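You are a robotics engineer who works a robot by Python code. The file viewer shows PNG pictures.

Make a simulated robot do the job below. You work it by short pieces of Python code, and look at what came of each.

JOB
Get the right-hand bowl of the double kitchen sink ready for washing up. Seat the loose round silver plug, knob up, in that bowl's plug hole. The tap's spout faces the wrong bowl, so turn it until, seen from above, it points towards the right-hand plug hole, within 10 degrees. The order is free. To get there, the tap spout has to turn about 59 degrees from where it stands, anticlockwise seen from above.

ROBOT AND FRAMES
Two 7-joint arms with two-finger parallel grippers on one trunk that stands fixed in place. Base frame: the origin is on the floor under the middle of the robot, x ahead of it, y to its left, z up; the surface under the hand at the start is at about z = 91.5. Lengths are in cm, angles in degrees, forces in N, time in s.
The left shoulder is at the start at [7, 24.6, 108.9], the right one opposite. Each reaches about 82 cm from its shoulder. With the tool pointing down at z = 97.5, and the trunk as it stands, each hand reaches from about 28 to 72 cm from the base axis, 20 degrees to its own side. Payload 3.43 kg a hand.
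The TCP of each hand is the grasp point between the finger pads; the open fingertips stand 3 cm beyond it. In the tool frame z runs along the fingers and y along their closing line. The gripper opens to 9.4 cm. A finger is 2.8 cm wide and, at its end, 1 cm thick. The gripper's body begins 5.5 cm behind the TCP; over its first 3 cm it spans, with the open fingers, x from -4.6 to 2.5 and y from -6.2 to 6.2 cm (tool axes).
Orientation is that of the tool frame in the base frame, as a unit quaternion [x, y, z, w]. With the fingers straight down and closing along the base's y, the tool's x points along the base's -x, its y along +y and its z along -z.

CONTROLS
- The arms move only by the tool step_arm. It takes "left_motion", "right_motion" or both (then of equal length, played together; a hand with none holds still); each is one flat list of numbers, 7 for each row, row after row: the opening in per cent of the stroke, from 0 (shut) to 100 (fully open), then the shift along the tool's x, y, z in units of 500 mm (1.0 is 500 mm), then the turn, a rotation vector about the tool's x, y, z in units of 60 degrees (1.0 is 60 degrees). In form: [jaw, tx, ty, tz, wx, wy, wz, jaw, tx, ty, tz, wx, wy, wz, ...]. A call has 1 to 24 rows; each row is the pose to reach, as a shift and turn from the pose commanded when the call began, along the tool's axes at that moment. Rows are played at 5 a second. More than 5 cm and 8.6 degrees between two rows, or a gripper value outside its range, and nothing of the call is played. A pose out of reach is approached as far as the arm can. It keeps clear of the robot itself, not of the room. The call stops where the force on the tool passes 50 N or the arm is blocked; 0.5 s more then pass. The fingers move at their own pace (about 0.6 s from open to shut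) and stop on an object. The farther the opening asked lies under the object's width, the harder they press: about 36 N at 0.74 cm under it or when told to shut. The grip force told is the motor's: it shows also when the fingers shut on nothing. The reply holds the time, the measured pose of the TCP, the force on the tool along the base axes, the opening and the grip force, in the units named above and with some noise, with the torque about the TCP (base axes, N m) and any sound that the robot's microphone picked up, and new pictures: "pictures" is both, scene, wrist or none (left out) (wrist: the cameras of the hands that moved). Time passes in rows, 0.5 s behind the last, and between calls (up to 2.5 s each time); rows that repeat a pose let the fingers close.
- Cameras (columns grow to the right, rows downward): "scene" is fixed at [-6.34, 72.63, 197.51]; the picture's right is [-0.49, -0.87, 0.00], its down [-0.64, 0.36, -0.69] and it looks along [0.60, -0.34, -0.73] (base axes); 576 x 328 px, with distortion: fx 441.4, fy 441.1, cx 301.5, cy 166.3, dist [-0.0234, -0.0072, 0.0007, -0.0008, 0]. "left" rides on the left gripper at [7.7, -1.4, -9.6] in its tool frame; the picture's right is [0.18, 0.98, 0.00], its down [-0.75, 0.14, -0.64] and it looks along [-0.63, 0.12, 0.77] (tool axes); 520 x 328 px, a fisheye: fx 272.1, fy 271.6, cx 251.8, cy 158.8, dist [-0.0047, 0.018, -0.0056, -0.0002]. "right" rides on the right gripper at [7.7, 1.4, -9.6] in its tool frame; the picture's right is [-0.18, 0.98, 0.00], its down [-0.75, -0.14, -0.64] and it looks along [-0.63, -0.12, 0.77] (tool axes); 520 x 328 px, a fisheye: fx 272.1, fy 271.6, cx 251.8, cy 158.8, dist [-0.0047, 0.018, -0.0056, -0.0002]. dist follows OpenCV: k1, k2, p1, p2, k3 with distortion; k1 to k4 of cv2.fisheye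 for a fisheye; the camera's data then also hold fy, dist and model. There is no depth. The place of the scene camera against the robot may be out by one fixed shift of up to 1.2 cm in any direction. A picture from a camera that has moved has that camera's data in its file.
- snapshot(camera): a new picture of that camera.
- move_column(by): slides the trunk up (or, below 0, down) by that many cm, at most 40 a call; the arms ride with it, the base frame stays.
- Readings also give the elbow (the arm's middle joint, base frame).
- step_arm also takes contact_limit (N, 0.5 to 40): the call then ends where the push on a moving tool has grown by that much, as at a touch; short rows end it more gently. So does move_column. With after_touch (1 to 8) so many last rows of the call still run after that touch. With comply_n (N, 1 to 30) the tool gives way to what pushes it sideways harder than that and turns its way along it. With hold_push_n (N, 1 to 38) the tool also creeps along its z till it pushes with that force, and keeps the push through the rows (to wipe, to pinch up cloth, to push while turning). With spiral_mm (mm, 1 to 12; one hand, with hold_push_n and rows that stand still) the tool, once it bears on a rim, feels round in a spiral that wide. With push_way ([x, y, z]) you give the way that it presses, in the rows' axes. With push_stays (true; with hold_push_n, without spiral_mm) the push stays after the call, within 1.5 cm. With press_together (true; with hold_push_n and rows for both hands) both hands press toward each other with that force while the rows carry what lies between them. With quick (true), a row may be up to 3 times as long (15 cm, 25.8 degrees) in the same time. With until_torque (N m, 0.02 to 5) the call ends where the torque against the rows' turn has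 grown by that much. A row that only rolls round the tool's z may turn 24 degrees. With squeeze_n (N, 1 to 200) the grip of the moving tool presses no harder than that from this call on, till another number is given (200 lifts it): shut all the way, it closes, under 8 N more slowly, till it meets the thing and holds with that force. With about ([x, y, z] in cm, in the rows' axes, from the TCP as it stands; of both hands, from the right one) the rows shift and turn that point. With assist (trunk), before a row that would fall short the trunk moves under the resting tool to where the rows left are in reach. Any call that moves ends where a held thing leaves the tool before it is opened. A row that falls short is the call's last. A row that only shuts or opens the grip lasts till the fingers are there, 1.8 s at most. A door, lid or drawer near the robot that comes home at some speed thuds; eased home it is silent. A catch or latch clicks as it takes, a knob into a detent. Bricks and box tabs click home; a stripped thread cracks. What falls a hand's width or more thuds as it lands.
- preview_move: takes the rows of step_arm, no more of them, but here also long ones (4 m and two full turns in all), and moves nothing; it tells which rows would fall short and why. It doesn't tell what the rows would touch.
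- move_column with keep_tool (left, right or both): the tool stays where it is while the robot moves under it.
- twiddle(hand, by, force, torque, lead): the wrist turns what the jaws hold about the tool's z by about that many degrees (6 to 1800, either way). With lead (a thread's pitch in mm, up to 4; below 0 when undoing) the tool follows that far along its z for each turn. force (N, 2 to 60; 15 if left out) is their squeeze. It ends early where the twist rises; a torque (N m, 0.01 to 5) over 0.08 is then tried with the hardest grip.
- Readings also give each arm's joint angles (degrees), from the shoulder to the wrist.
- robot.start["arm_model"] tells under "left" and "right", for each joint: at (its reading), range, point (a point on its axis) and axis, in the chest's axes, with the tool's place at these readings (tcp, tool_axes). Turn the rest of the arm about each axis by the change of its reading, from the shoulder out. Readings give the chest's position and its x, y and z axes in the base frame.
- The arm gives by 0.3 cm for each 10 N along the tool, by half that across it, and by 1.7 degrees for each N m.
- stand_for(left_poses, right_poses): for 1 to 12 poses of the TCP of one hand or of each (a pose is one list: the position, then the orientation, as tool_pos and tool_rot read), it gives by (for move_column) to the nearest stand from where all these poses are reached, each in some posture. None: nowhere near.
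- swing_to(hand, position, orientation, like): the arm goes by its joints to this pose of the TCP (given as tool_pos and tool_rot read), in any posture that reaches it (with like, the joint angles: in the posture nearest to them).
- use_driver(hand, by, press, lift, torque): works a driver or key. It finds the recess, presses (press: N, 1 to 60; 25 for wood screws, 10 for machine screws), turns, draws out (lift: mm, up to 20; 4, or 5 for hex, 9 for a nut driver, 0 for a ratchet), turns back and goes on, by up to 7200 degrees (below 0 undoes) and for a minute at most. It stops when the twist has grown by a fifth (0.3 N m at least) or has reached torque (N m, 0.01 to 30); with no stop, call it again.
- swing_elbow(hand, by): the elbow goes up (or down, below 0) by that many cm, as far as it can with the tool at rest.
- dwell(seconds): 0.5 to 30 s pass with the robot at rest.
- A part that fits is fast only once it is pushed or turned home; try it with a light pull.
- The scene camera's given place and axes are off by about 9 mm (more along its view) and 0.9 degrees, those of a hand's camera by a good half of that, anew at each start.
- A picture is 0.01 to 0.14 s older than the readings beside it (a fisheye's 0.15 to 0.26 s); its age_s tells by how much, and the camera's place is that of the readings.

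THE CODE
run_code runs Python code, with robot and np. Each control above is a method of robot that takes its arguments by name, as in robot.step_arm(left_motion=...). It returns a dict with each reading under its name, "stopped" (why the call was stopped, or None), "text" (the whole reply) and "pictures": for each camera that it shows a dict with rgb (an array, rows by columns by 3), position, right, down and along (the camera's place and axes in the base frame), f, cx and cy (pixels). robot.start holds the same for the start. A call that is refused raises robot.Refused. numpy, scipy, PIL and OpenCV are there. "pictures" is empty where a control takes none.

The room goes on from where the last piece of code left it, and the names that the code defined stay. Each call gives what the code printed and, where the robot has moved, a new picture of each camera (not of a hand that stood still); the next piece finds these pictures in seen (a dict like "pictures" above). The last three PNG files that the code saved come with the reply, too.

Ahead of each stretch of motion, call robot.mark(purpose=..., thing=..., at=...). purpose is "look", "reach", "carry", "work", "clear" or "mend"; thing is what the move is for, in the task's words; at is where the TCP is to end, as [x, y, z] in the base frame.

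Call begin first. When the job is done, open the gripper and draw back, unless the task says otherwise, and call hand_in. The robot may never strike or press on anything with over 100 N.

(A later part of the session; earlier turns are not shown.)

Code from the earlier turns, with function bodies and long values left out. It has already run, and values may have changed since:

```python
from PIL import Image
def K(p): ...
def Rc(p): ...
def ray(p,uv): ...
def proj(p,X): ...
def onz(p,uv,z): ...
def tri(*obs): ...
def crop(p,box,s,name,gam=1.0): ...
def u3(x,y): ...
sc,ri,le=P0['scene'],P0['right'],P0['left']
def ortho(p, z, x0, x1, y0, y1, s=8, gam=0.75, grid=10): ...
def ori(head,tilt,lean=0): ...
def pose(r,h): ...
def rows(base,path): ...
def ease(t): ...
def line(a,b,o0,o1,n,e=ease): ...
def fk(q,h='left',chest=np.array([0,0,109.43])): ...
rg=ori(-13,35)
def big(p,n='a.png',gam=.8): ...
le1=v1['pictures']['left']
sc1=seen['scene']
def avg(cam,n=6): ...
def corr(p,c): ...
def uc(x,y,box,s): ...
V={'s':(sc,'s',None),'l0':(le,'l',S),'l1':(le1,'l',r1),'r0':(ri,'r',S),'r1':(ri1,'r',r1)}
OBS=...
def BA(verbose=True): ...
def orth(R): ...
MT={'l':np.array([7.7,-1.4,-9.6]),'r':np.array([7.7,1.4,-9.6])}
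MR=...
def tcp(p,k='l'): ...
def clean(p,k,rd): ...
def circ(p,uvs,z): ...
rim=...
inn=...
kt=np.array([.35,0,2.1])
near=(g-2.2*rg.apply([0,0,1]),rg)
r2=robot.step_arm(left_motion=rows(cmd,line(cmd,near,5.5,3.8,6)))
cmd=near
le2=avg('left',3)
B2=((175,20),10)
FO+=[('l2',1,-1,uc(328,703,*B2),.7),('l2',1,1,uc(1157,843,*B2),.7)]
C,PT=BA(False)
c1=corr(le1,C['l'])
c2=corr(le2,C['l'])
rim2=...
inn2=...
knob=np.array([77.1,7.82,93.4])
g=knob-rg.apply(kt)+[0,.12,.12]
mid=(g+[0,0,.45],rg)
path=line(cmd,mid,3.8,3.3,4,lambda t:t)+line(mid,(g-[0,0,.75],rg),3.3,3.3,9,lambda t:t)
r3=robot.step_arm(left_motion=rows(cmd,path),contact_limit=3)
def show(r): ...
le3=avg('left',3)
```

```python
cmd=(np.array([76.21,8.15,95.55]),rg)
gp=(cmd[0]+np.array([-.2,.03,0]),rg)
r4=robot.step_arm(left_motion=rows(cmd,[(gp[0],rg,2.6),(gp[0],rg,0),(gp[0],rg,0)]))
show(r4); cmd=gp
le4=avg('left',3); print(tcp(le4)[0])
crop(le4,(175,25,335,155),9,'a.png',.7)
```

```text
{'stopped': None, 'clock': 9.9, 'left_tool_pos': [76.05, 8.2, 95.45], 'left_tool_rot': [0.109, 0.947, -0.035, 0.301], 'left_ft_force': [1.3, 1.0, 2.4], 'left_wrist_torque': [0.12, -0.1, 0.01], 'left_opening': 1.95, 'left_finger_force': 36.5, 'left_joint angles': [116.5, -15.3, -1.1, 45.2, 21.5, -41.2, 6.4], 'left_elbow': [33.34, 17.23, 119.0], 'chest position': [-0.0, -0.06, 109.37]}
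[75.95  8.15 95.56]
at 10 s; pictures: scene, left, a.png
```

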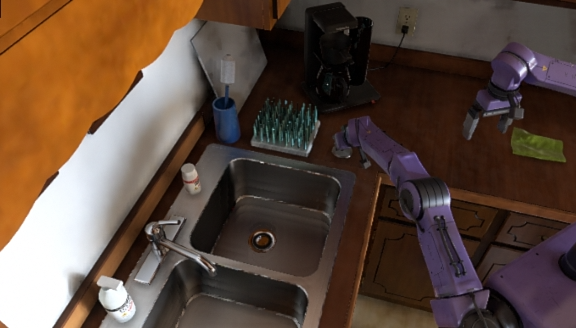

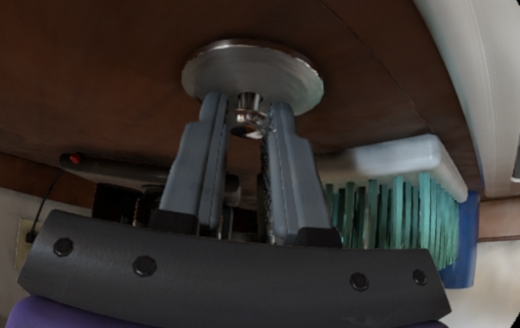

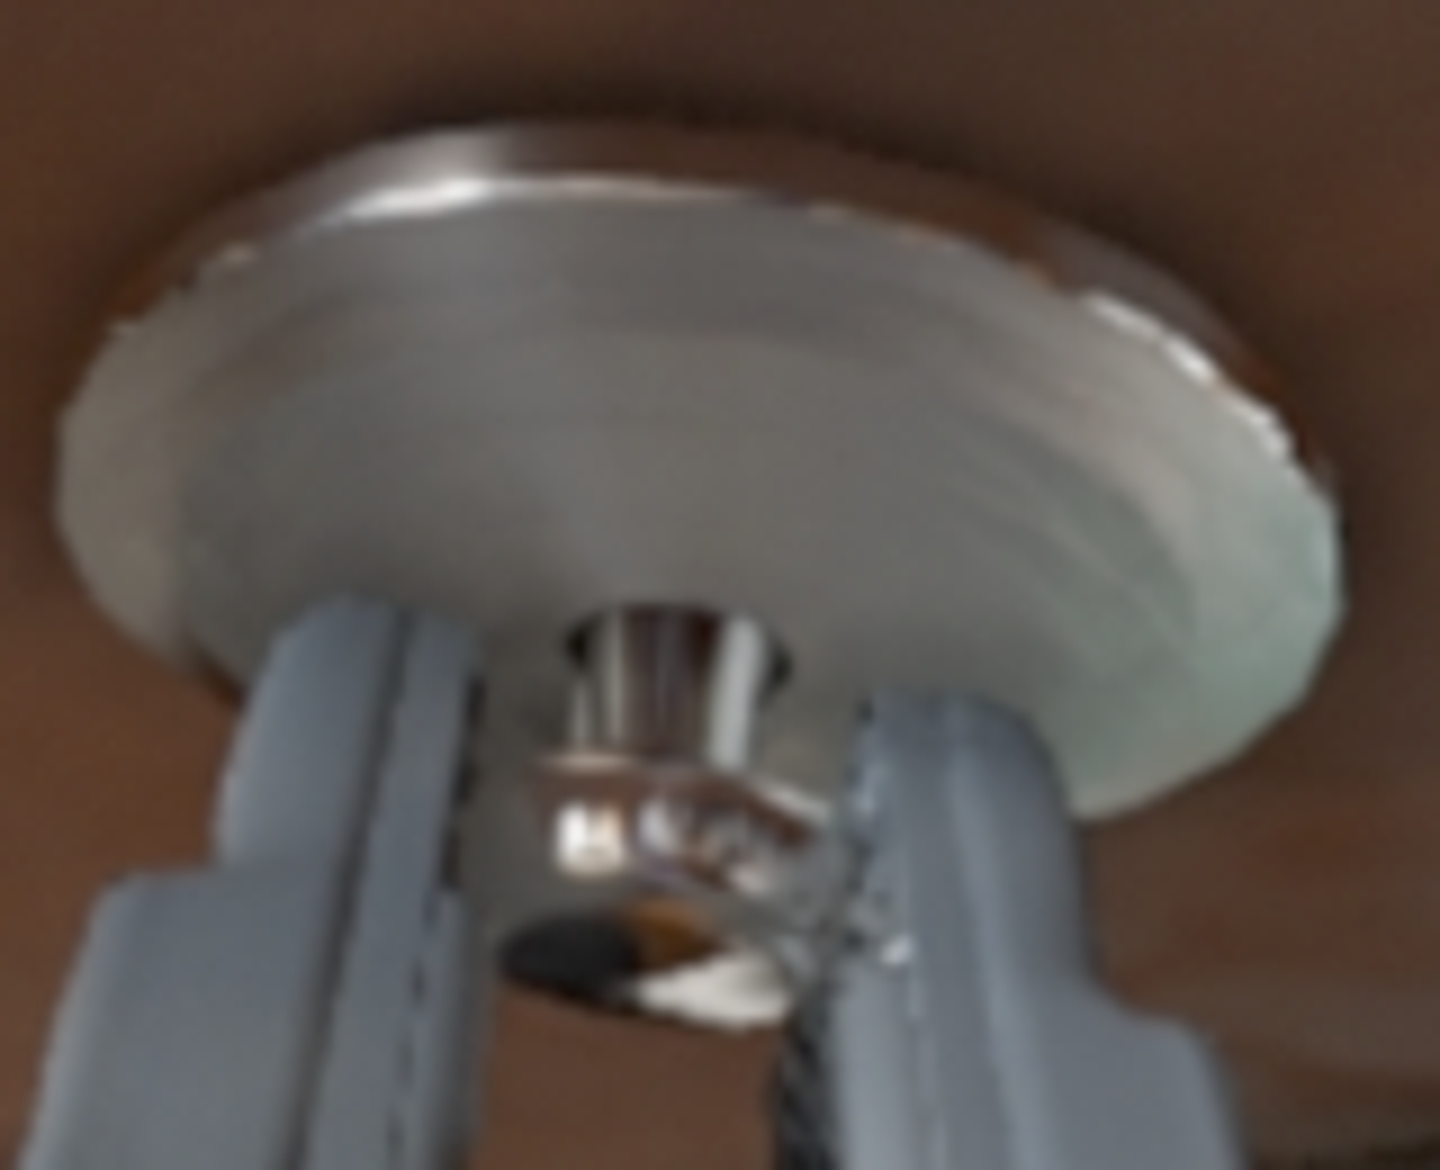

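```python
B4=((175,25),9); c4=corr(le4,C['l']); cs=corr(sc1,C['s'])
rim4=[uc(x,y,*B4) for x,y in [(55,490),(65,405),(125,325),(240,252),(400,190),(600,177),(800,200),(1000,255),(1180,340),(1290,445),(1342,580),(1310,690),(1220,770),(1110,818),(85,575),(150,640)]]
for z in (91.5,91.7,91.9,92.1,92.3): print(z,circ(c4,rim4,z),onz(c4,uc(680,655,*B4),z))
Image.fromarray(ortho(cs,91.6,30,100,5,90,12,grid=5)).save('a.png'); Image.fromarray(ortho(cs,74.3,30,100,5,90,12,grid=5)).save('b.png'); Image.fromarray(ortho(corr(le,C['l']),74.3,30,100,5,90,12,grid=5)).save('c.png')
```

```text
91.5 (array([77.5,  7.9]), np.float64(3.7), np.float64(0.027)) [78.32  7.76 91.5 ]
91.7 (array([77.15,  7.95]), np.float64(3.6), np.float64(0.026)) [77.94  7.81 91.7 ]
91.9 (array([76.8,  8. ]), np.float64(3.49), np.float64(0.025)) [77.57  7.87 91.9 ]
92.1 (array([76.45,  8.05]), np.float64(3.38), np.float64(0.025)) [77.19  7.92 92.1 ]
92.3 (array([76.1,  8.1]), np.float64(3.28), np.float64(0.024)) [76.82  7.97 92.3 ]
at 10 s; pictures: a.png, b.png, c.png
```

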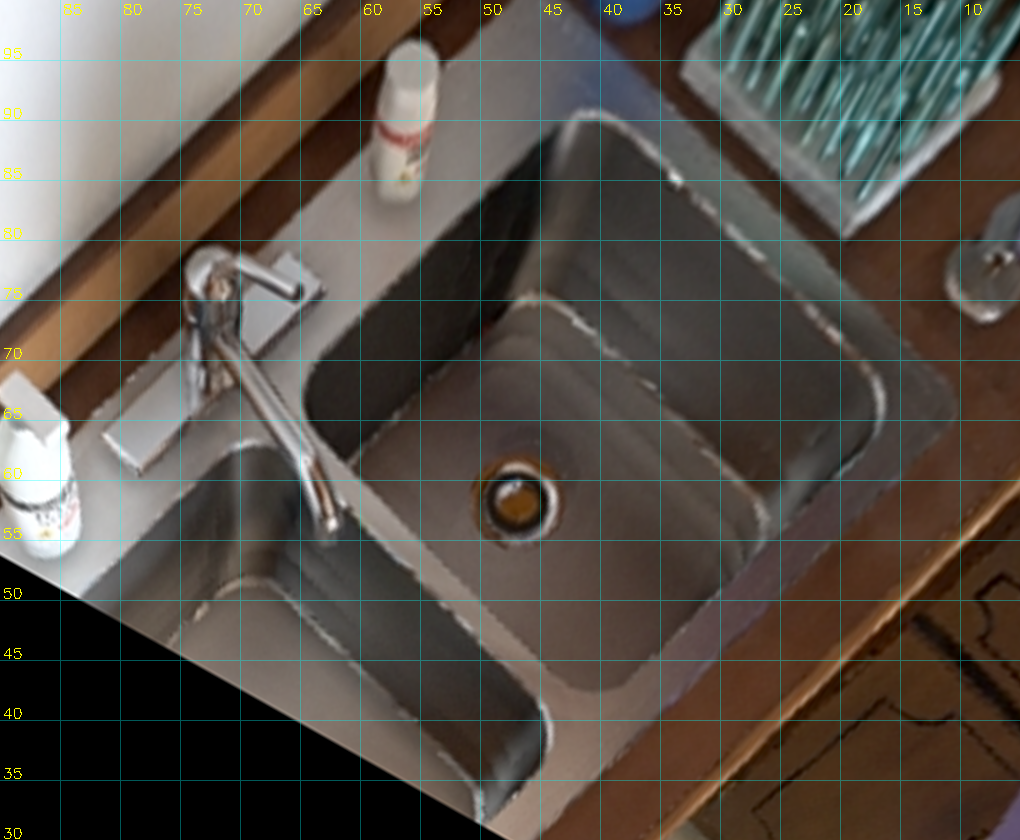

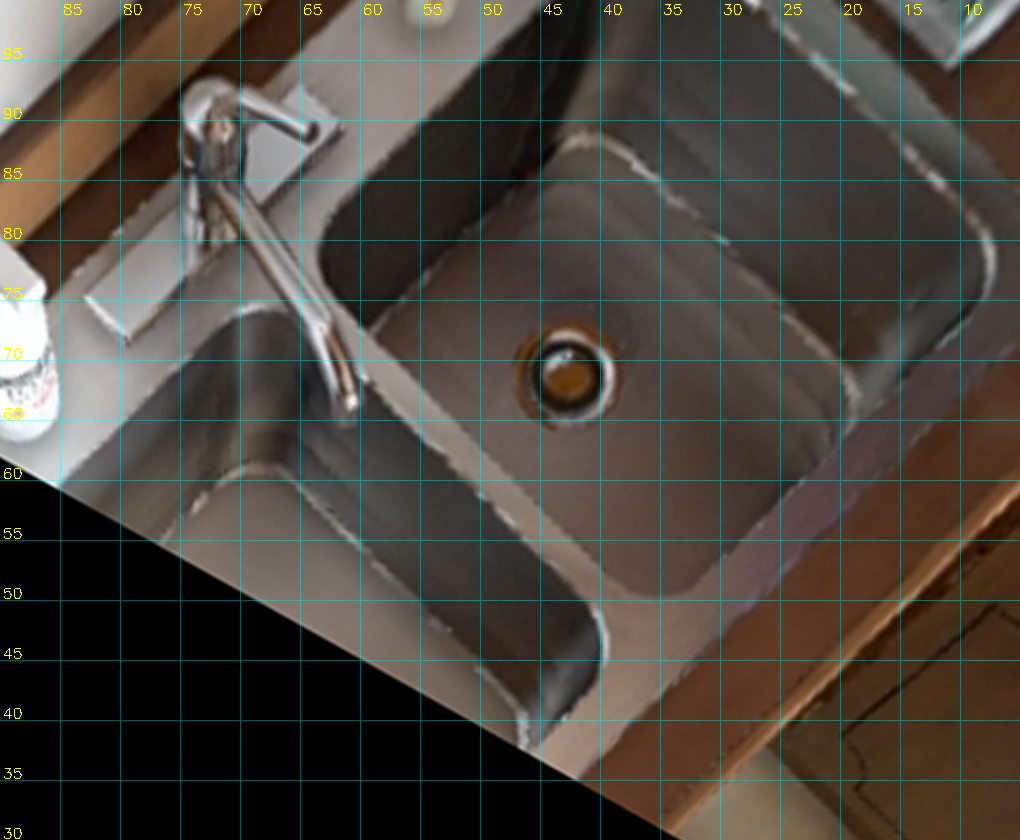

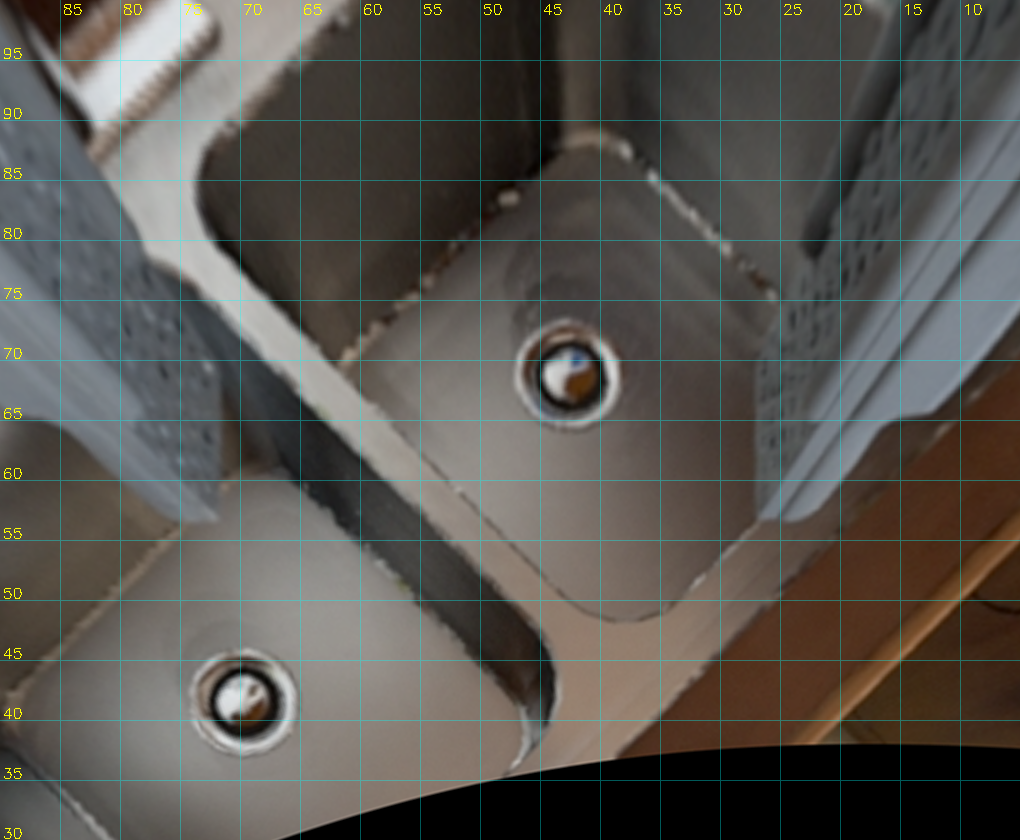

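```python
p4,rr4=tcp(le4); pt=rr4.inv().apply(np.array([76.8,8.0,91.9])-p4); print('plug in tool',pt)
def at(P,h,t=35): r=ori(h,t); return np.array(P,float)-r.apply(pt),r
def clear(P):
    x,y,z=P; tap=max(0,(91.6-z))*.1
    d=min((x+y-80.7),(52-(x-y)),(x-y+.5),(133.5-x-y))/2**.5-tap
    if z>91.7: return np.hypot(max(d,0),z-91.7)
    return min(d,z-74.3)
def clr(p,r):
    return np.array([clear(p+r.apply([8.0,-1.4,-10.2]))-3, min(clear(p+r.apply([x,y,z])) for x in(-4.6,2.5) for y in(-6.2,6.2) for z in(-5.5,-11)), clear(p+r.apply([0,0,-19]))-5.5, min(clear(p+r.apply(pt)+[3.5*np.cos(a),3.5*np.sin(a),-.5]) for a in np.arange(0,6.28,.4))])
hole=np.array([68.8,42.7,74.2]); ring=hole+4.4*np.array([[np.cos(a),np.sin(a),0] for a in np.arange(0,6.28,.2)])
for P,h in (((70,33,81),0),((69.5,34,79.5),3),((69,34.5,79),5),((69,35,78),5),((68.5,35,78.5),2),((68,35,79),2),((68,33,80),2)):
    p,r=at(P,h); q=dict(le4); q['position']=p+r.apply(MT['l']); q['right'],q['down'],q['along']=(r*MR['l']).as_matrix().T
    uv=proj(corr(q,C['l']),ring); print(P,h,uv.min(0),uv.max(0),clr(p,r))
from scipy.interpolate import PchipInterpolator, CubicSpline
def spline(W,n,e=ease):
    W=np.array(W,float); s=np.r_[0,np.cumsum(np.linalg.norm(np.diff(W[:,:3],axis=0),axis=1))]; f=CubicSpline(s/s[-1],W,bc_type='natural')
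    return [f(e(i/n)) for i in range(1,n+1)]
P0_=cmd[0]+rg.apply(pt)
W=[[*P0_,-13],[76.3,8.8,95.5,-12.7],[73.5,17,98.5,-9],[71,27,94,-3],[69.3,32.5,85,1],[68.5,35.5,78.3,4]]
ws=spline(W,20); path=[(*at(w[:3],w[3]),0) for w in ws]
for w,p in zip(ws,path): print(w,clr(*p[:2]))
print(robot.preview_move(left_motion=rows(cmd,path+[(*at(hole,8),0)]))['text'])
```

```text
plug in tool [1.41 0.05 3.48]
(70, 33, 81) 0 [344.74 -23.64] [467.54  64.67] [2.06 4.88 5.81 6.01]
(69.5, 34, 79.5) 3 [327.08  -2.29] [455.38  82.75] [1.84 5.02 4.68 4.7 ]
(69, 34.5, 79) 5 [315.52   9.28] [444.3   90.85] [1.53 4.92 4.14 4.2 ]
(69, 35, 78) 5 [308.63  18.57] [443.07 100.16] [1.78 5.18 3.78 3.2 ]
(68.5, 35, 78.5) 2 [308.17  12.92] [440.14  95.03] [1.88 4.95 4.12 3.7 ]
(68, 35, 79) 2 [305.49  12.44] [433.26  92.34] [1.58 4.64 4.18 4.2 ]
(68, 33, 80) 2 [331.73  13.06] [449.54  88.11] [0.26 3.33 3.96 5.2 ]
[ 76.81   8.07  92.21 -12.99] [ 4.94  7.24 14.23  0.01]
[ 76.7    8.17  93.11 -12.95] [ 5.84  8.15 15.14  0.91]
[ 76.51   8.42  94.48 -12.85] [ 7.2   9.51 16.5   2.28]
[ 76.16   9.11  96.01 -12.57] [ 8.74 11.04 18.03  3.81]
[ 75.57  10.6   97.34 -11.95] [10.07 12.37 19.36  5.14]
[ 74.75  12.95  98.22 -10.93] [10.95 13.26 20.25  6.02]
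[73.82 15.91 98.53 -9.54] [11.26 13.57 20.56  6.33]
[72.94 19.04 98.24 -7.92] [10.97 13.28 20.28  6.04]
[72.19 22.03 97.35 -6.18] [10.08 12.42 19.47  5.15]
[71.55 24.75 95.88 -4.48] [ 8.69 11.17 18.15  3.69]
[70.98 27.08 93.92 -2.95] [ 6.93  9.65 16.39  2.83]
[70.44 28.97 91.58 -1.68] [ 4.94  8.03 14.29  3.91]
[69.95 30.5  89.07 -0.6 ] [ 3.04  6.68 12.06  5.09]
[69.53 31.76 86.58  0.37] [1.72 6.09 9.9  6.03]
[69.2  32.83 84.28  1.3 ] [1.51 5.62 8.01 6.79]
[68.95 33.73 82.28  2.17] [1.66 4.9  6.49 7.41]
[68.76 34.47 80.62  2.92] [1.77 4.92 5.36 5.82]
[68.62 35.03 79.37  3.5 ] [1.86 5.09 4.61 4.57]
[68.53 35.38 78.58  3.87] [1.92 5.19 4.2  3.78]
[68.5 35.5 78.3  4. ] [1.94 5.23 4.06 3.5 ]
every row is in reach
at 10 s; pictures: scene
```

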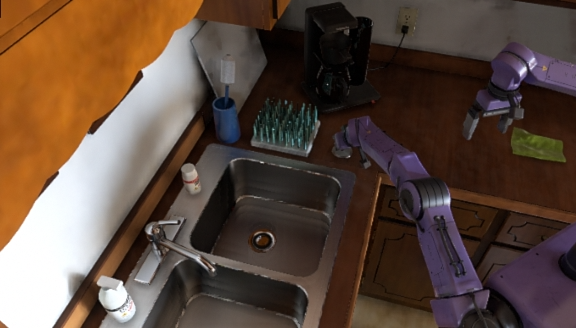

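```python
W=[[*P0_,-13],[76.3,8.8,95.5,-12.7],[73.5,17,98.5,-10],[71.5,28,94,-5.5],[70.2,33.5,85,-2.5],[69.2,36,78.2,0]]
ws=spline(W,20); path=[(*at(w[:3],w[3]),0) for w in ws]
print(np.min([clr(*p[:2]) for p in path[3:]],0))
robot.mark(purpose='carry',thing='round silver plug',at=[float(v) for v in at(hole,5)[0]])
r5=robot.step_arm(left_motion=rows(cmd,path)); show(r5); cmd=path[-1][:2]
le5=avg('left',3); print(tcp(le5)[0],cmd[0])
big(le5); crop(le5,(290,5,450,115),9,'b.png',.8)
```

```text
[3.33 6.1  5.16 3.09]
{'stopped': None, 'clock': 14.3, 'left_tool_pos': [68.36, 35.95, 81.69], 'left_tool_rot': [-0.002, 0.954, 0.0, 0.299], 'left_ft_force': [-0.7, -0.1, -0.8], 'left_wrist_torque': [-0.03, -0.01, 0.01], 'left_opening': 1.94, 'left_finger_force': 35.6, 'left_joint angles': [118.3, 16.7, 0.5, 75.3, 11.9, -10.0, -23.3], 'left_elbow': [32.92, 32.73, 119.68], 'chest position': [0.03, -0.05, 109.37]}
[68.32 35.95 81.71] [68.36 35.95 81.86]
at 14 s; pictures: scene, left, a.png, b.png
```

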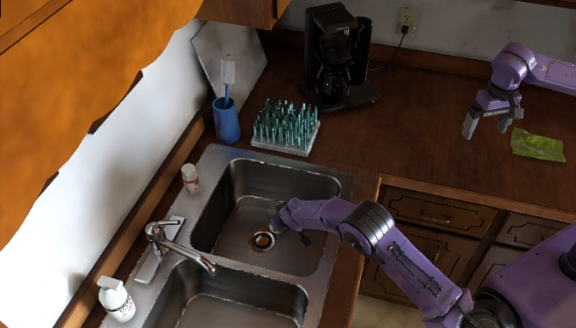

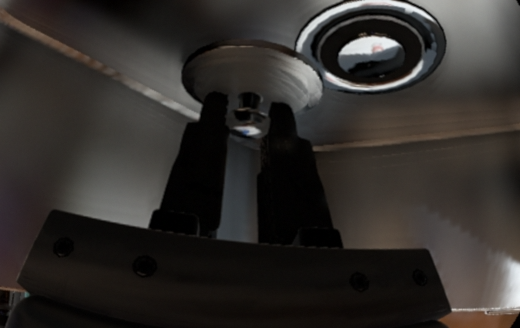

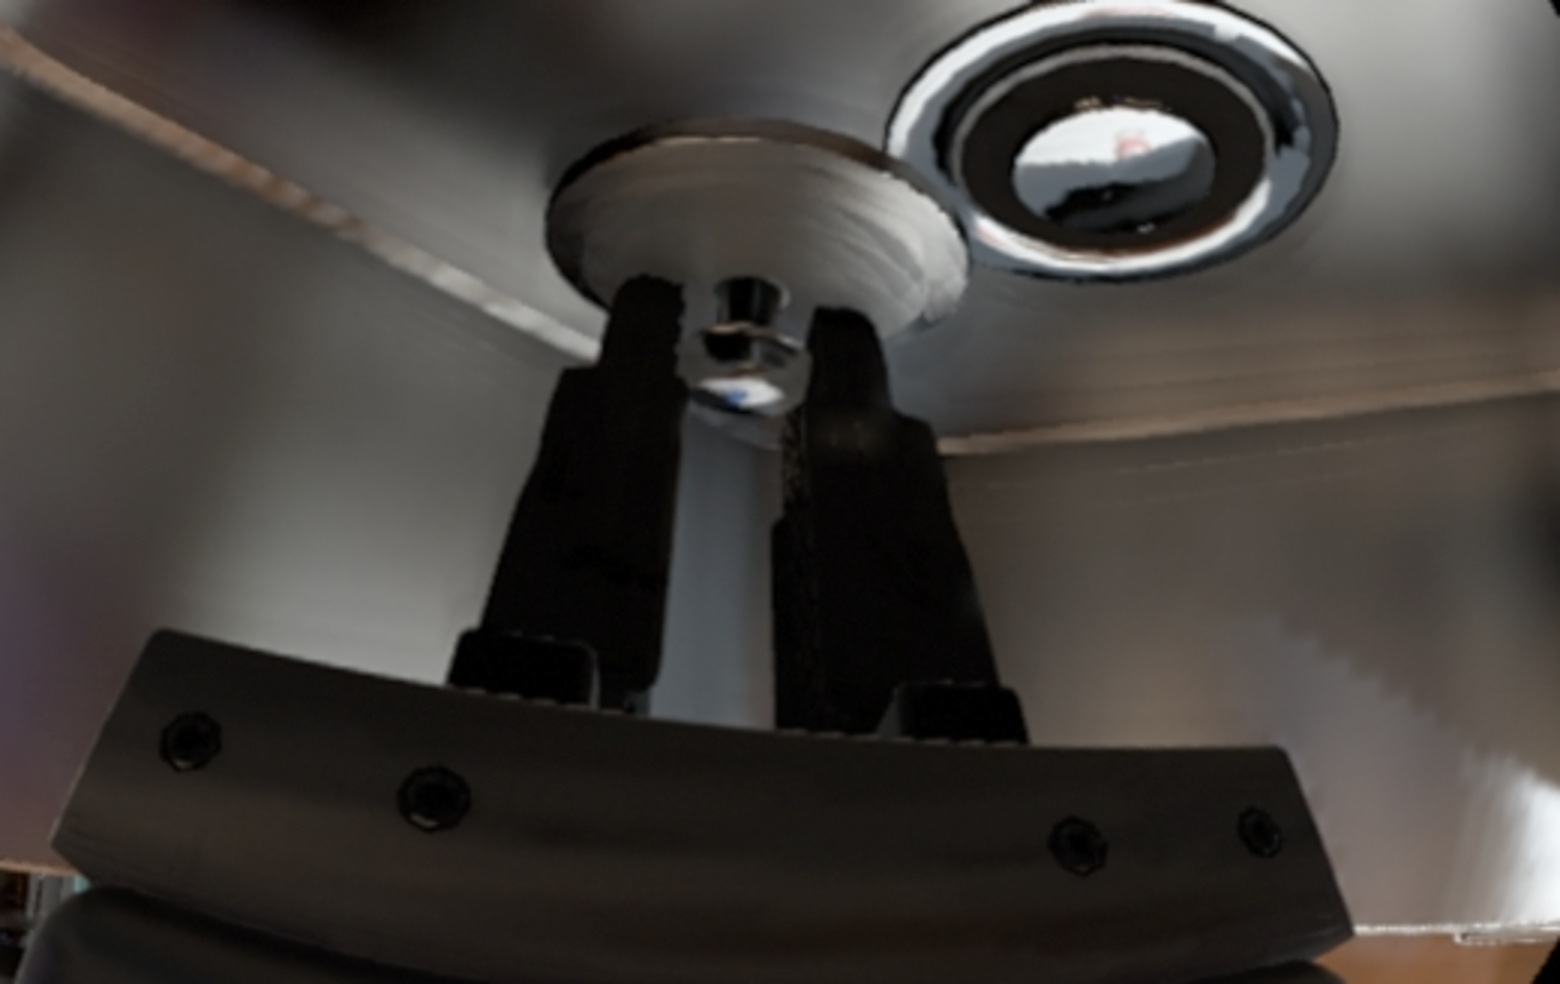

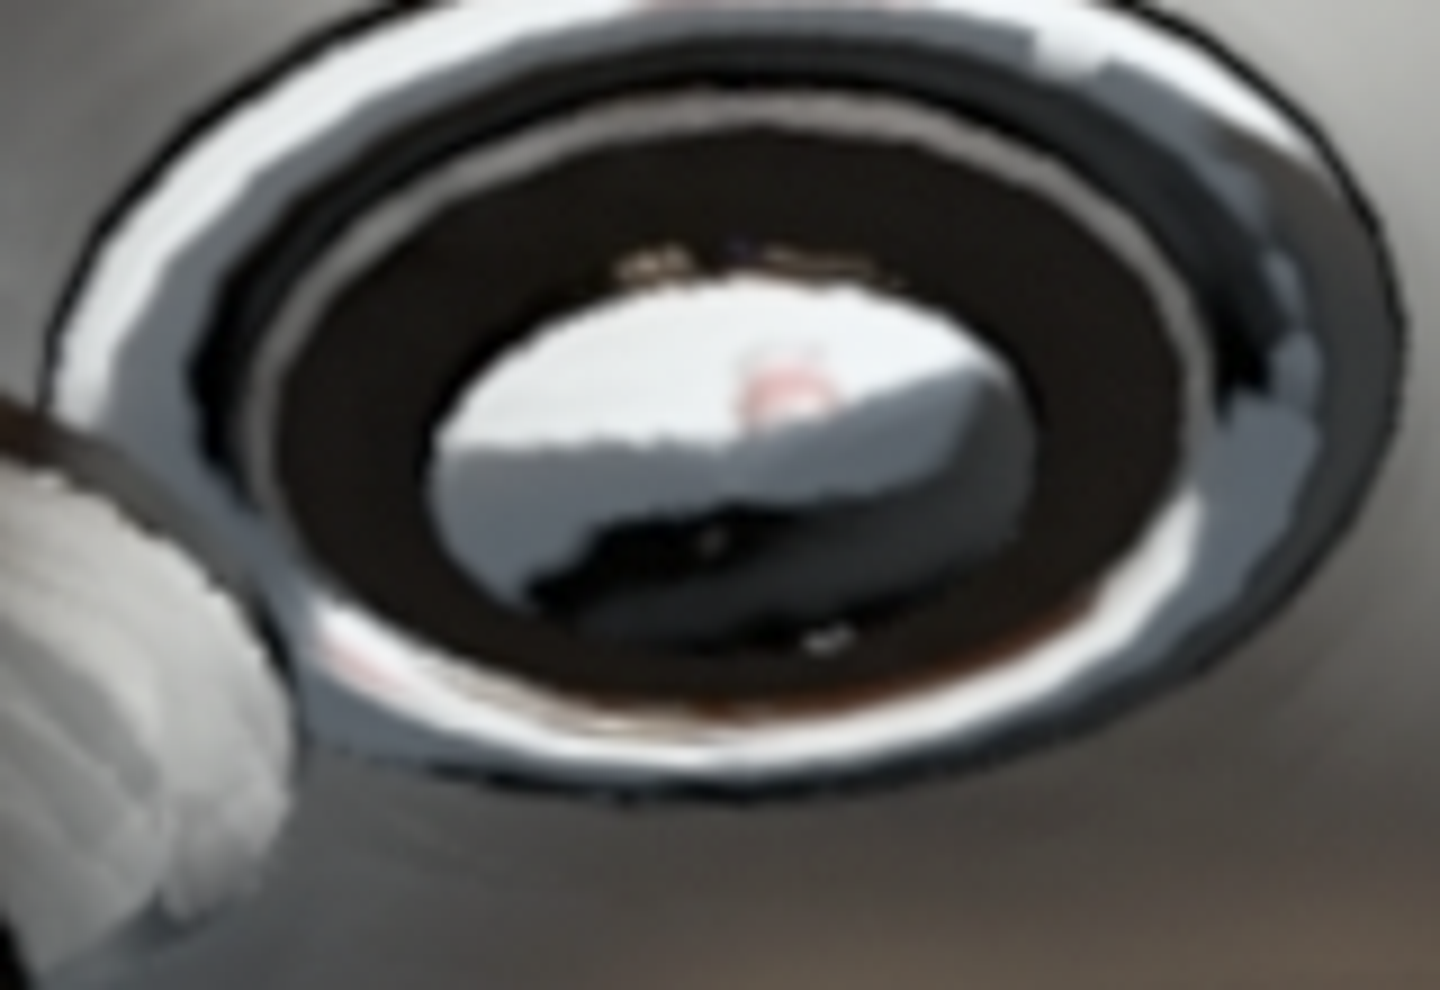

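```python
B5=((290,5),9); c5=corr(le5,C['l'])
out5=[uc(x,y,*B5) for x,y in [(40,380),(75,260),(180,125),(350,8),(1160,8),(1290,110),(1380,230),(1408,340),(1385,480),(1300,605),(1150,710),(950,775),(750,803),(550,803),(400,783)]]
in5=[uc(x,y,*B5) for x,y in [(274,450),(310,340),(420,230),(580,155),(760,125),(930,145),(1070,210),(1160,320),(1183,420),(1150,540),(1050,620),(900,675),(720,700),(540,685),(400,630),(305,550)]]
for z in (73.4,73.7,74,74.3,74.6): print(z,circ(c5,out5,z),circ(c5,in5,z))
cc=circ(c5,out5,74)[0]
V['l5']=(le5,'l',clean(le5,'l',r5)); V['l4']=(le4,'l',clean(le4,'l',r4))
OBS['hole']['l5']=tuple(proj(c5,[*cc,74])[0])
OBS['hole']['l0']=uc(432,450,(195,115),22); OBS['hole']['r0']=uc(460,495,(407,55),22)
C,PT=BA(False)
c5=corr(le5,C['l']); c4=corr(le4,C['l']); z=PT['hole'][2]; print(circ(c5,out5,z),circ(c5,in5,z))
for z in (91.7,91.9,92.1): print(z,circ(c4,rim4,z))
```

```text
73.4 (array([69.6 , 43.31]), np.float64(5.06), np.float64(0.068)) (array([69.53, 43.34]), np.float64(3.35), np.float64(0.05))
73.7 (array([69.28, 43.09]), np.float64(4.93), np.float64(0.066)) (array([69.21, 43.11]), np.float64(3.26), np.float64(0.048))
74 (array([68.96, 42.87]), np.float64(4.8), np.float64(0.064)) (array([68.9 , 42.89]), np.float64(3.17), np.float64(0.047))
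74.3 (array([68.65, 42.65]), np.float64(4.66), np.float64(0.062)) (array([68.58, 42.67]), np.float64(3.08), np.float64(0.046))
74.6 (array([68.33, 42.43]), np.float64(4.53), np.float64(0.061)) (array([68.27, 42.45]), np.float64(2.99), np.float64(0.044))
{'s': array([-0.02, -0.05,  1.18, -0.86,  0.92, -0.1 ]), 'l': array([ 0.26, -0.13,  1.23, -0.02,  0.  , -0.03]), 'r': array([ 0.09, -0.3 ,  0.52,  0.13, -0.17, -0.02])} [1.34 2.92 0.09]
hole [68.72 42.7  74.22] [0.26 0.17 0.24]
knob [77.17  7.83 93.36] [0.32 0.07 0.22]
red [ 91.5  -15.32  93.1 ] [0.32 0.23 0.15]
corner [63.2   3.09 91.46] [0.17 0.13 0.14]
cl1 [ 47.88 -41.64  91.72] [0.19 0.32 0.27]
cl2 [ 36.1  -54.43  91.69] [0.2  0.42 0.28]
cl3 [ 56.93 -52.61  91.65] [0.53 1.38 0.98]
plate1 [75.61 63.27 92.3 ] [0.64 0.27 0.58]
plate2 [78.77 65.99 91.82] [0.66 0.3  0.58]
socket [106.91 -39.21 108.02] [0.56 0.57 0.2 ]
stem [77.15  7.78 91.93] [0.55 0.1  0.38]
(array([68.72, 42.71]), np.float64(4.7), np.float64(0.063)) (array([68.66, 42.74]), np.float64(3.11), np.float64(0.046))
91.7 (array([77.14,  7.95]), np.float64(3.6), np.float64(0.027))
91.9 (array([76.79,  8.  ]), np.float64(3.49), np.float64(0.026))
92.1 (array([76.44,  8.05]), np.float64(3.39), np.float64(0.026))
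at 14 s; pictures: none, as the robot has not moved
```

```python
hole=np.array([68.72,42.72,74.22])
W=[[69.2,36,78.2,0],[68.9,40.3,77.2,3],[68.74,42.72,76.0,5]]
ws=spline(W,7); path=[(*at(w[:3],w[3]),0) for w in ws]
r6=robot.step_arm(left_motion=rows(cmd,path)); show(r6); cmd=path[-1][:2]
le6=avg('left',3); print(tcp(le6)[0],cmd[0])
crop(le6,(160,0,345,125),8,'b.png',.7)
```

```text
{'stopped': None, 'clock': 16.1, 'left_tool_pos': [67.89, 42.65, 79.61], 'left_tool_rot': [-0.043, 0.953, 0.014, 0.3], 'left_ft_force': [-0.1, -0.9, -0.4], 'left_wrist_torque': [-0.01, -0.01, -0.02], 'left_opening': 1.94, 'left_finger_force': 36.2, 'left_joint angles': [113.8, 23.5, 0.4, 69.3, 11.2, -11.1, -24.5], 'left_elbow': [32.75, 35.9, 117.16], 'chest position': [0.03, -0.06, 109.37]}
[67.96 42.56 79.61] [67.9  42.6  79.66]
at 16 s; pictures: scene, left, b.png
```

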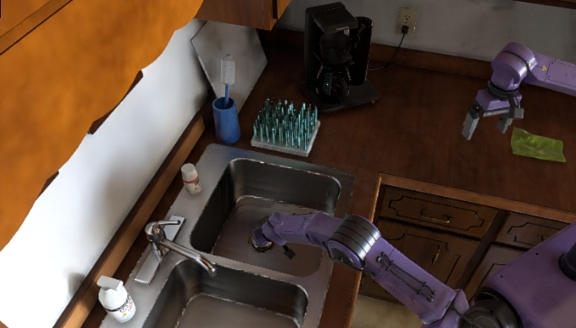

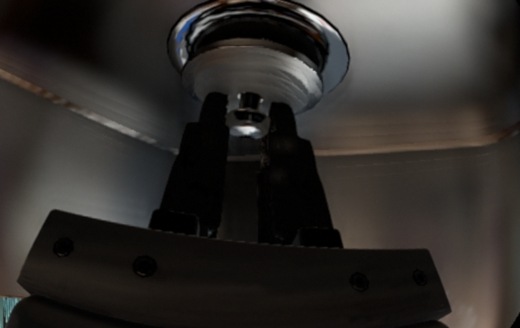

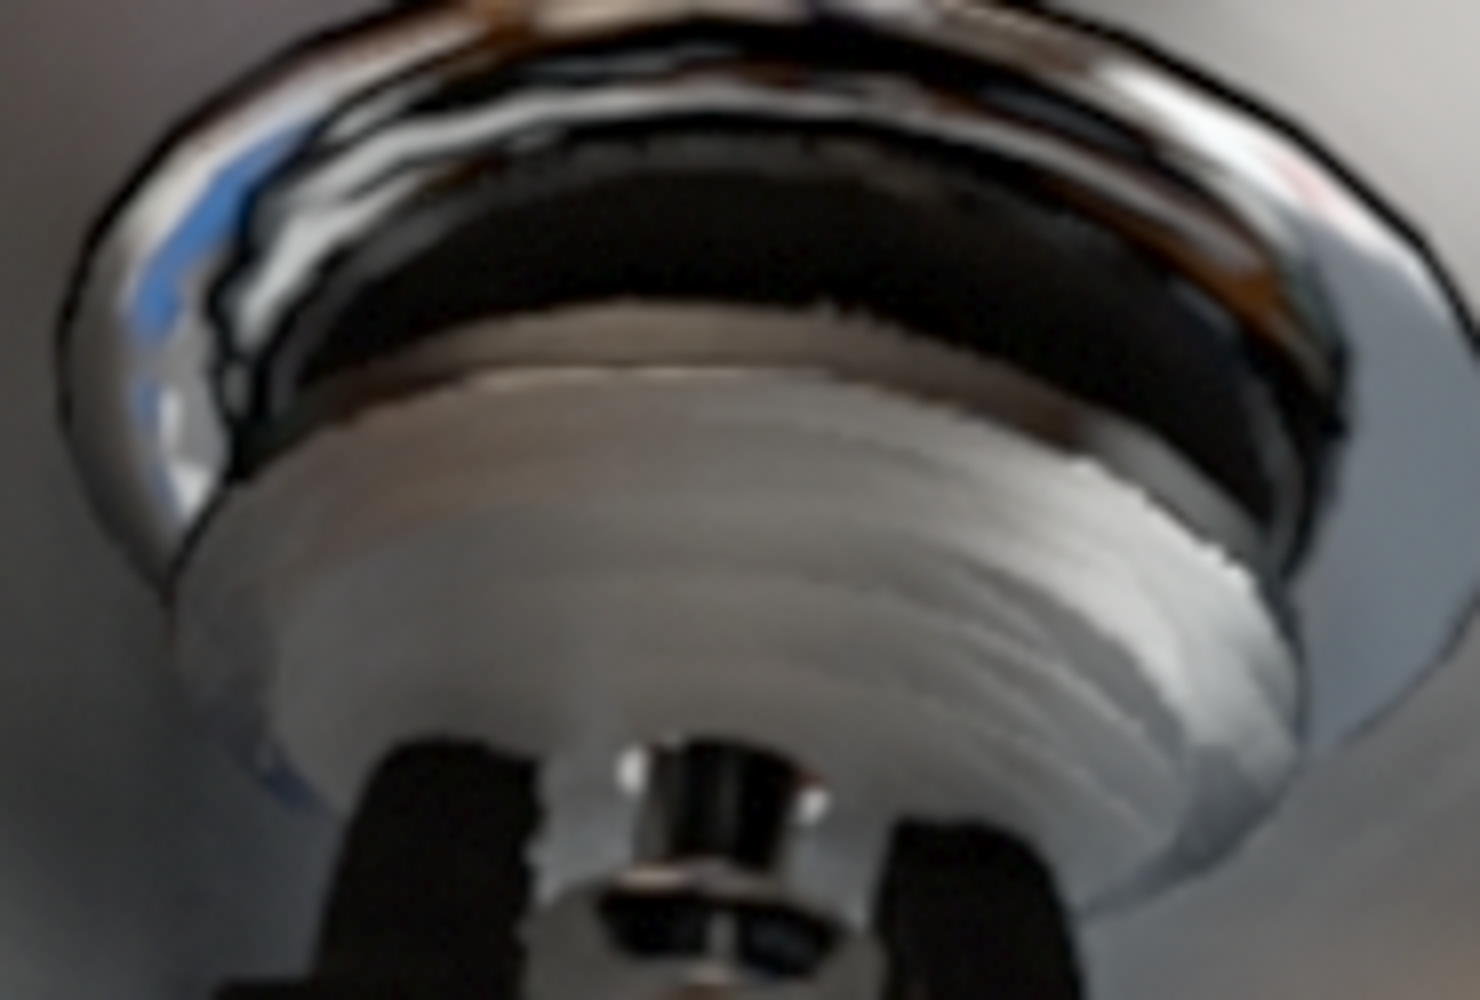

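```python
B6=((160,0),8); c6=corr(le6,C['l'])
out6=[uc(x,y,*B6) for x,y in [(52,350),(85,230),(180,118),(290,45),(385,3),(1050,3),(1170,48),(1300,125),(1420,232),(1475,330),(1475,610),(1420,690),(1340,750),(70,470),(150,595)]]+[(349.8,58)]
in6=[uc(x,y,*B6) for x,y in [(298,390),(360,305),(480,220),(640,177),(800,170),(960,200),(1130,290),(1235,400),(1273,510)]]
p6,rr6=tcp(le6); print('plug',p6+rr6.apply(pt))
for z in (73.4,73.7,74,74.2,74.4,74.6): print(z,circ(c5,out5,z),circ(c6,out6,z),'|',circ(c5,in5,z)[:2],circ(c6,in6,z)[:2])
```

```text
plug [68.79 42.68 75.95]
73.4 (array([69.59, 43.32]), np.float64(5.07), np.float64(0.068)) (array([70.1 , 42.98]), np.float64(5.26), np.float64(0.028)) | (array([69.52, 43.35]), np.float64(3.35)) (array([69.99, 43.01]), np.float64(3.46))
73.7 (array([69.27, 43.1 ]), np.float64(4.94), np.float64(0.066)) (array([69.68, 42.91]), np.float64(5.09), np.float64(0.027)) | (array([69.2 , 43.12]), np.float64(3.26)) (array([69.58, 42.94]), np.float64(3.35))
74 (array([68.96, 42.88]), np.float64(4.8), np.float64(0.064)) (array([69.27, 42.83]), np.float64(4.91), np.float64(0.026)) | (array([68.89, 42.9 ]), np.float64(3.17)) (array([69.17, 42.86]), np.float64(3.23))
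74.2 (array([68.75, 42.73]), np.float64(4.71), np.float64(0.063)) (array([68.99, 42.78]), np.float64(4.8), np.float64(0.025)) | (array([68.68, 42.75]), np.float64(3.12)) (array([68.9 , 42.81]), np.float64(3.16))
74.4 (array([68.54, 42.58]), np.float64(4.62), np.float64(0.062)) (array([68.72, 42.73]), np.float64(4.69), np.float64(0.025)) | (array([68.47, 42.6 ]), np.float64(3.06)) (array([68.62, 42.76]), np.float64(3.08))
74.6 (array([68.32, 42.43]), np.float64(4.54), np.float64(0.06)) (array([68.44, 42.68]), np.float64(4.57), np.float64(0.024)) | (array([68.26, 42.46]), np.float64(3.0)) (array([68.35, 42.71]), np.float64(3.01))
at 16 s; pictures: none, as the robot has not moved
```

```python
a=at([68.83,42.83,75.4],5); b=at([68.83,42.83,73.6],5)
path=line(cmd,a,0,0,2,lambda t:t)+line(a,b,0,0,12,lambda t:t)
r7=robot.step_arm(left_motion=rows(cmd,path),contact_limit=5); print(r7['text'])
le7=avg('left',3); p7,rr7=tcp(le7); print(p7,p7+rr7.apply(pt))
crop(le7,(150,0,365,135),7,'b.png',.7)
```

```text
clock: 18.4
left_tool_pos: [67.98, 42.89, 78.45]
left_tool_rot: [-0.042, 0.952, 0.014, 0.304]
left_ft_force: [-0.9, -0.6, 1.9]
left_wrist_torque: [-0.01, -0.02, 0.01]
left_opening: 1.94
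left_finger_force: 36.1
left_joint angles: [111.8, 24.1, 1.6, 68.1, 10.7, -9.8, -25.5]
left_elbow: [32.66, 36.37, 115.95]
right_tool_pos: [43.73, -13.03, 120.03]
right_tool_rot: [0.13, 0.991, 0.001, 0.003]
right_ft_force: [-0.3, -0.2, 0.2]
right_wrist_torque: [-0.01, -0.04, 0.01]
right_opening: 9.41
right_finger_force: 0.1
right_joint angles: [145.4, 32.0, 68.4, 89.5, 90.1, 126.9, -156.9]
right_elbow: [22.79, -37.53, 130.16]
left joints allow a turn about the tool's z of: [210.0, -240.0]
trunk travel left (down, up): [-67.0, 17.0]
chest position: [-0.03, -0.08, 109.36]
chest axes: [[1.0, -0.0001, 0.0003], [0.0001, 1.0, 0.0003], [-0.0003, -0.0003, 1.0]]
stopped in row 9 (left hand): the force on the tool changed by as much as was asked; the commanded pose now lies on the row's line, as far along as the tool got
[68.03 42.66 78.52] [68.88 42.78 74.86]
at 18 s; pictures: scene, left, b.png
```

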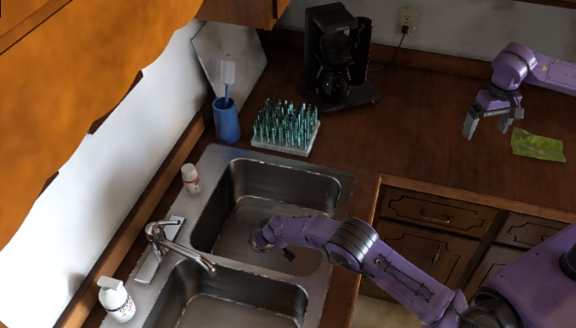

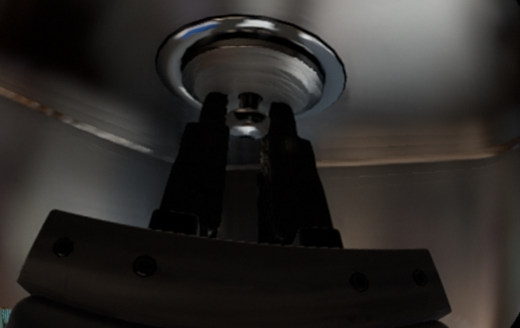

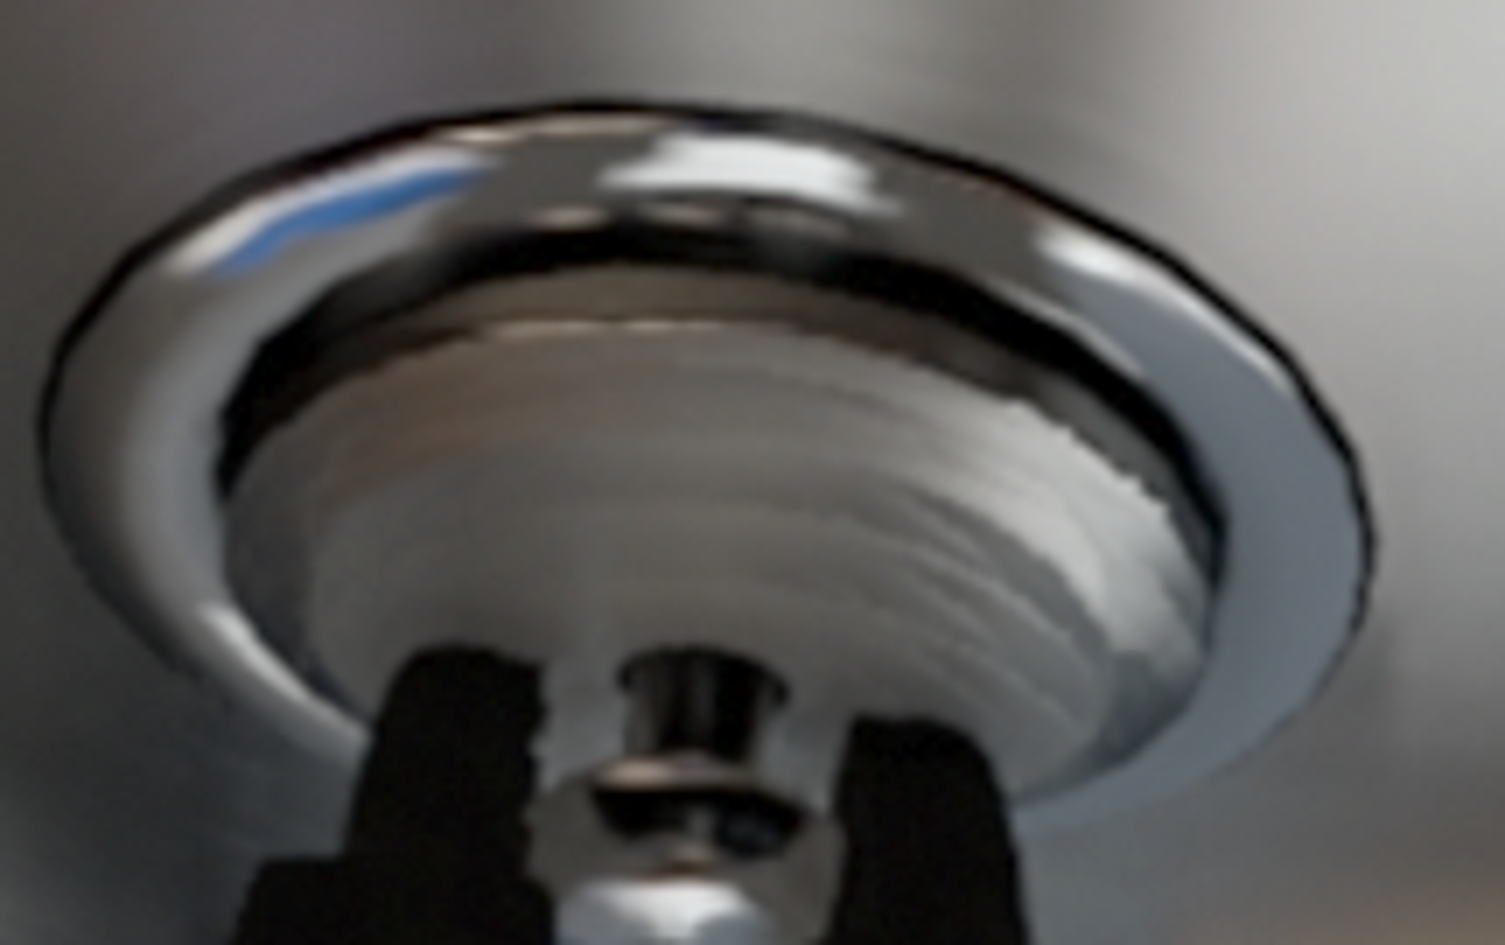

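```python
B7=((150,0),7); c7=corr(le7,C['l'])
out7=[uc(x,y,*B7) for x,y in [(35,430),(55,345),(130,250),(250,172),(420,118),(600,98),(800,112),(1000,165),(1170,250),(1290,350),(1360,460),(1378,550),(1355,640),(1290,718),(1200,775),(70,555),(160,655)]]
for z in (74,74.2,74.3,74.4,74.5): print(z,circ(c7,out7,z))
down=[float(v) for v in cmd[1].inv().apply([0,0,-1])]
robot.mark(purpose='work',thing='round silver plug',at=[68.0,42.7,78.4])
r8=robot.step_arm(left_motion=[0,0,0,0,0,0,0]*5,hold_push_n=10,push_way=down); print(r8['text'])
le8=avg('left',3); p8,rr8=tcp(le8); print(p8,p8+rr8.apply(pt))
crop(le8,(150,0,365,135),7,'b.png',.7)
```

```text
74 (array([69.62, 42.7 ]), np.float64(5.01), np.float64(0.021))
74.2 (array([69.29, 42.65]), np.float64(4.87), np.float64(0.02))
74.3 (array([69.13, 42.62]), np.float64(4.8), np.float64(0.02))
74.4 (array([68.96, 42.6 ]), np.float64(4.74), np.float64(0.019))
74.5 (array([68.8 , 42.57]), np.float64(4.67), np.float64(0.019))
clock: 19.5
left_tool_pos: [67.97, 42.89, 78.45]
left_tool_rot: [-0.041, 0.952, 0.014, 0.304]
left_ft_force: [0.3, 1.2, 9.5]
left_mean force: [0.03, 0.42, 7.23]
left_wrist_torque: [-0.01, 0.09, -0.02]
left_opening: 1.94
left_finger_force: 36.0
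left_joint angles: [111.6, 24.1, 1.7, 67.9, 10.7, -9.7, -25.5]
left_elbow: [32.8, 36.51, 115.81]
right_tool_pos: [43.68, -13.05, 119.97]
right_tool_rot: [0.13, 0.991, 0.002, 0.003]
right_ft_force: [0.4, -0.3, 0.0]
right_mean force: [-0.2, 0.41, -0.03]
right_wrist_torque: [0.01, 0.01, 0.02]
right_opening: 9.41
right_finger_force: 0.2
right_joint angles: [145.4, 32.0, 68.4, 89.5, 90.1, 126.8, -156.9]
right_elbow: [22.79, -37.53, 130.16]
left joints allow a turn about the tool's z of: [210.0, -240.0]
trunk travel left (down, up): [-67.0, 17.0]
chest position: [-0.13, -0.08, 109.37]
chest axes: [[1.0, 0.0001, 0.0011], [-0.0001, 1.0, 0.0007], [-0.0011, -0.0007, 1.0]]
[67.89 42.77 78.5 ] [68.76 42.88 74.85]
at 20 s; pictures: scene, b.png
```

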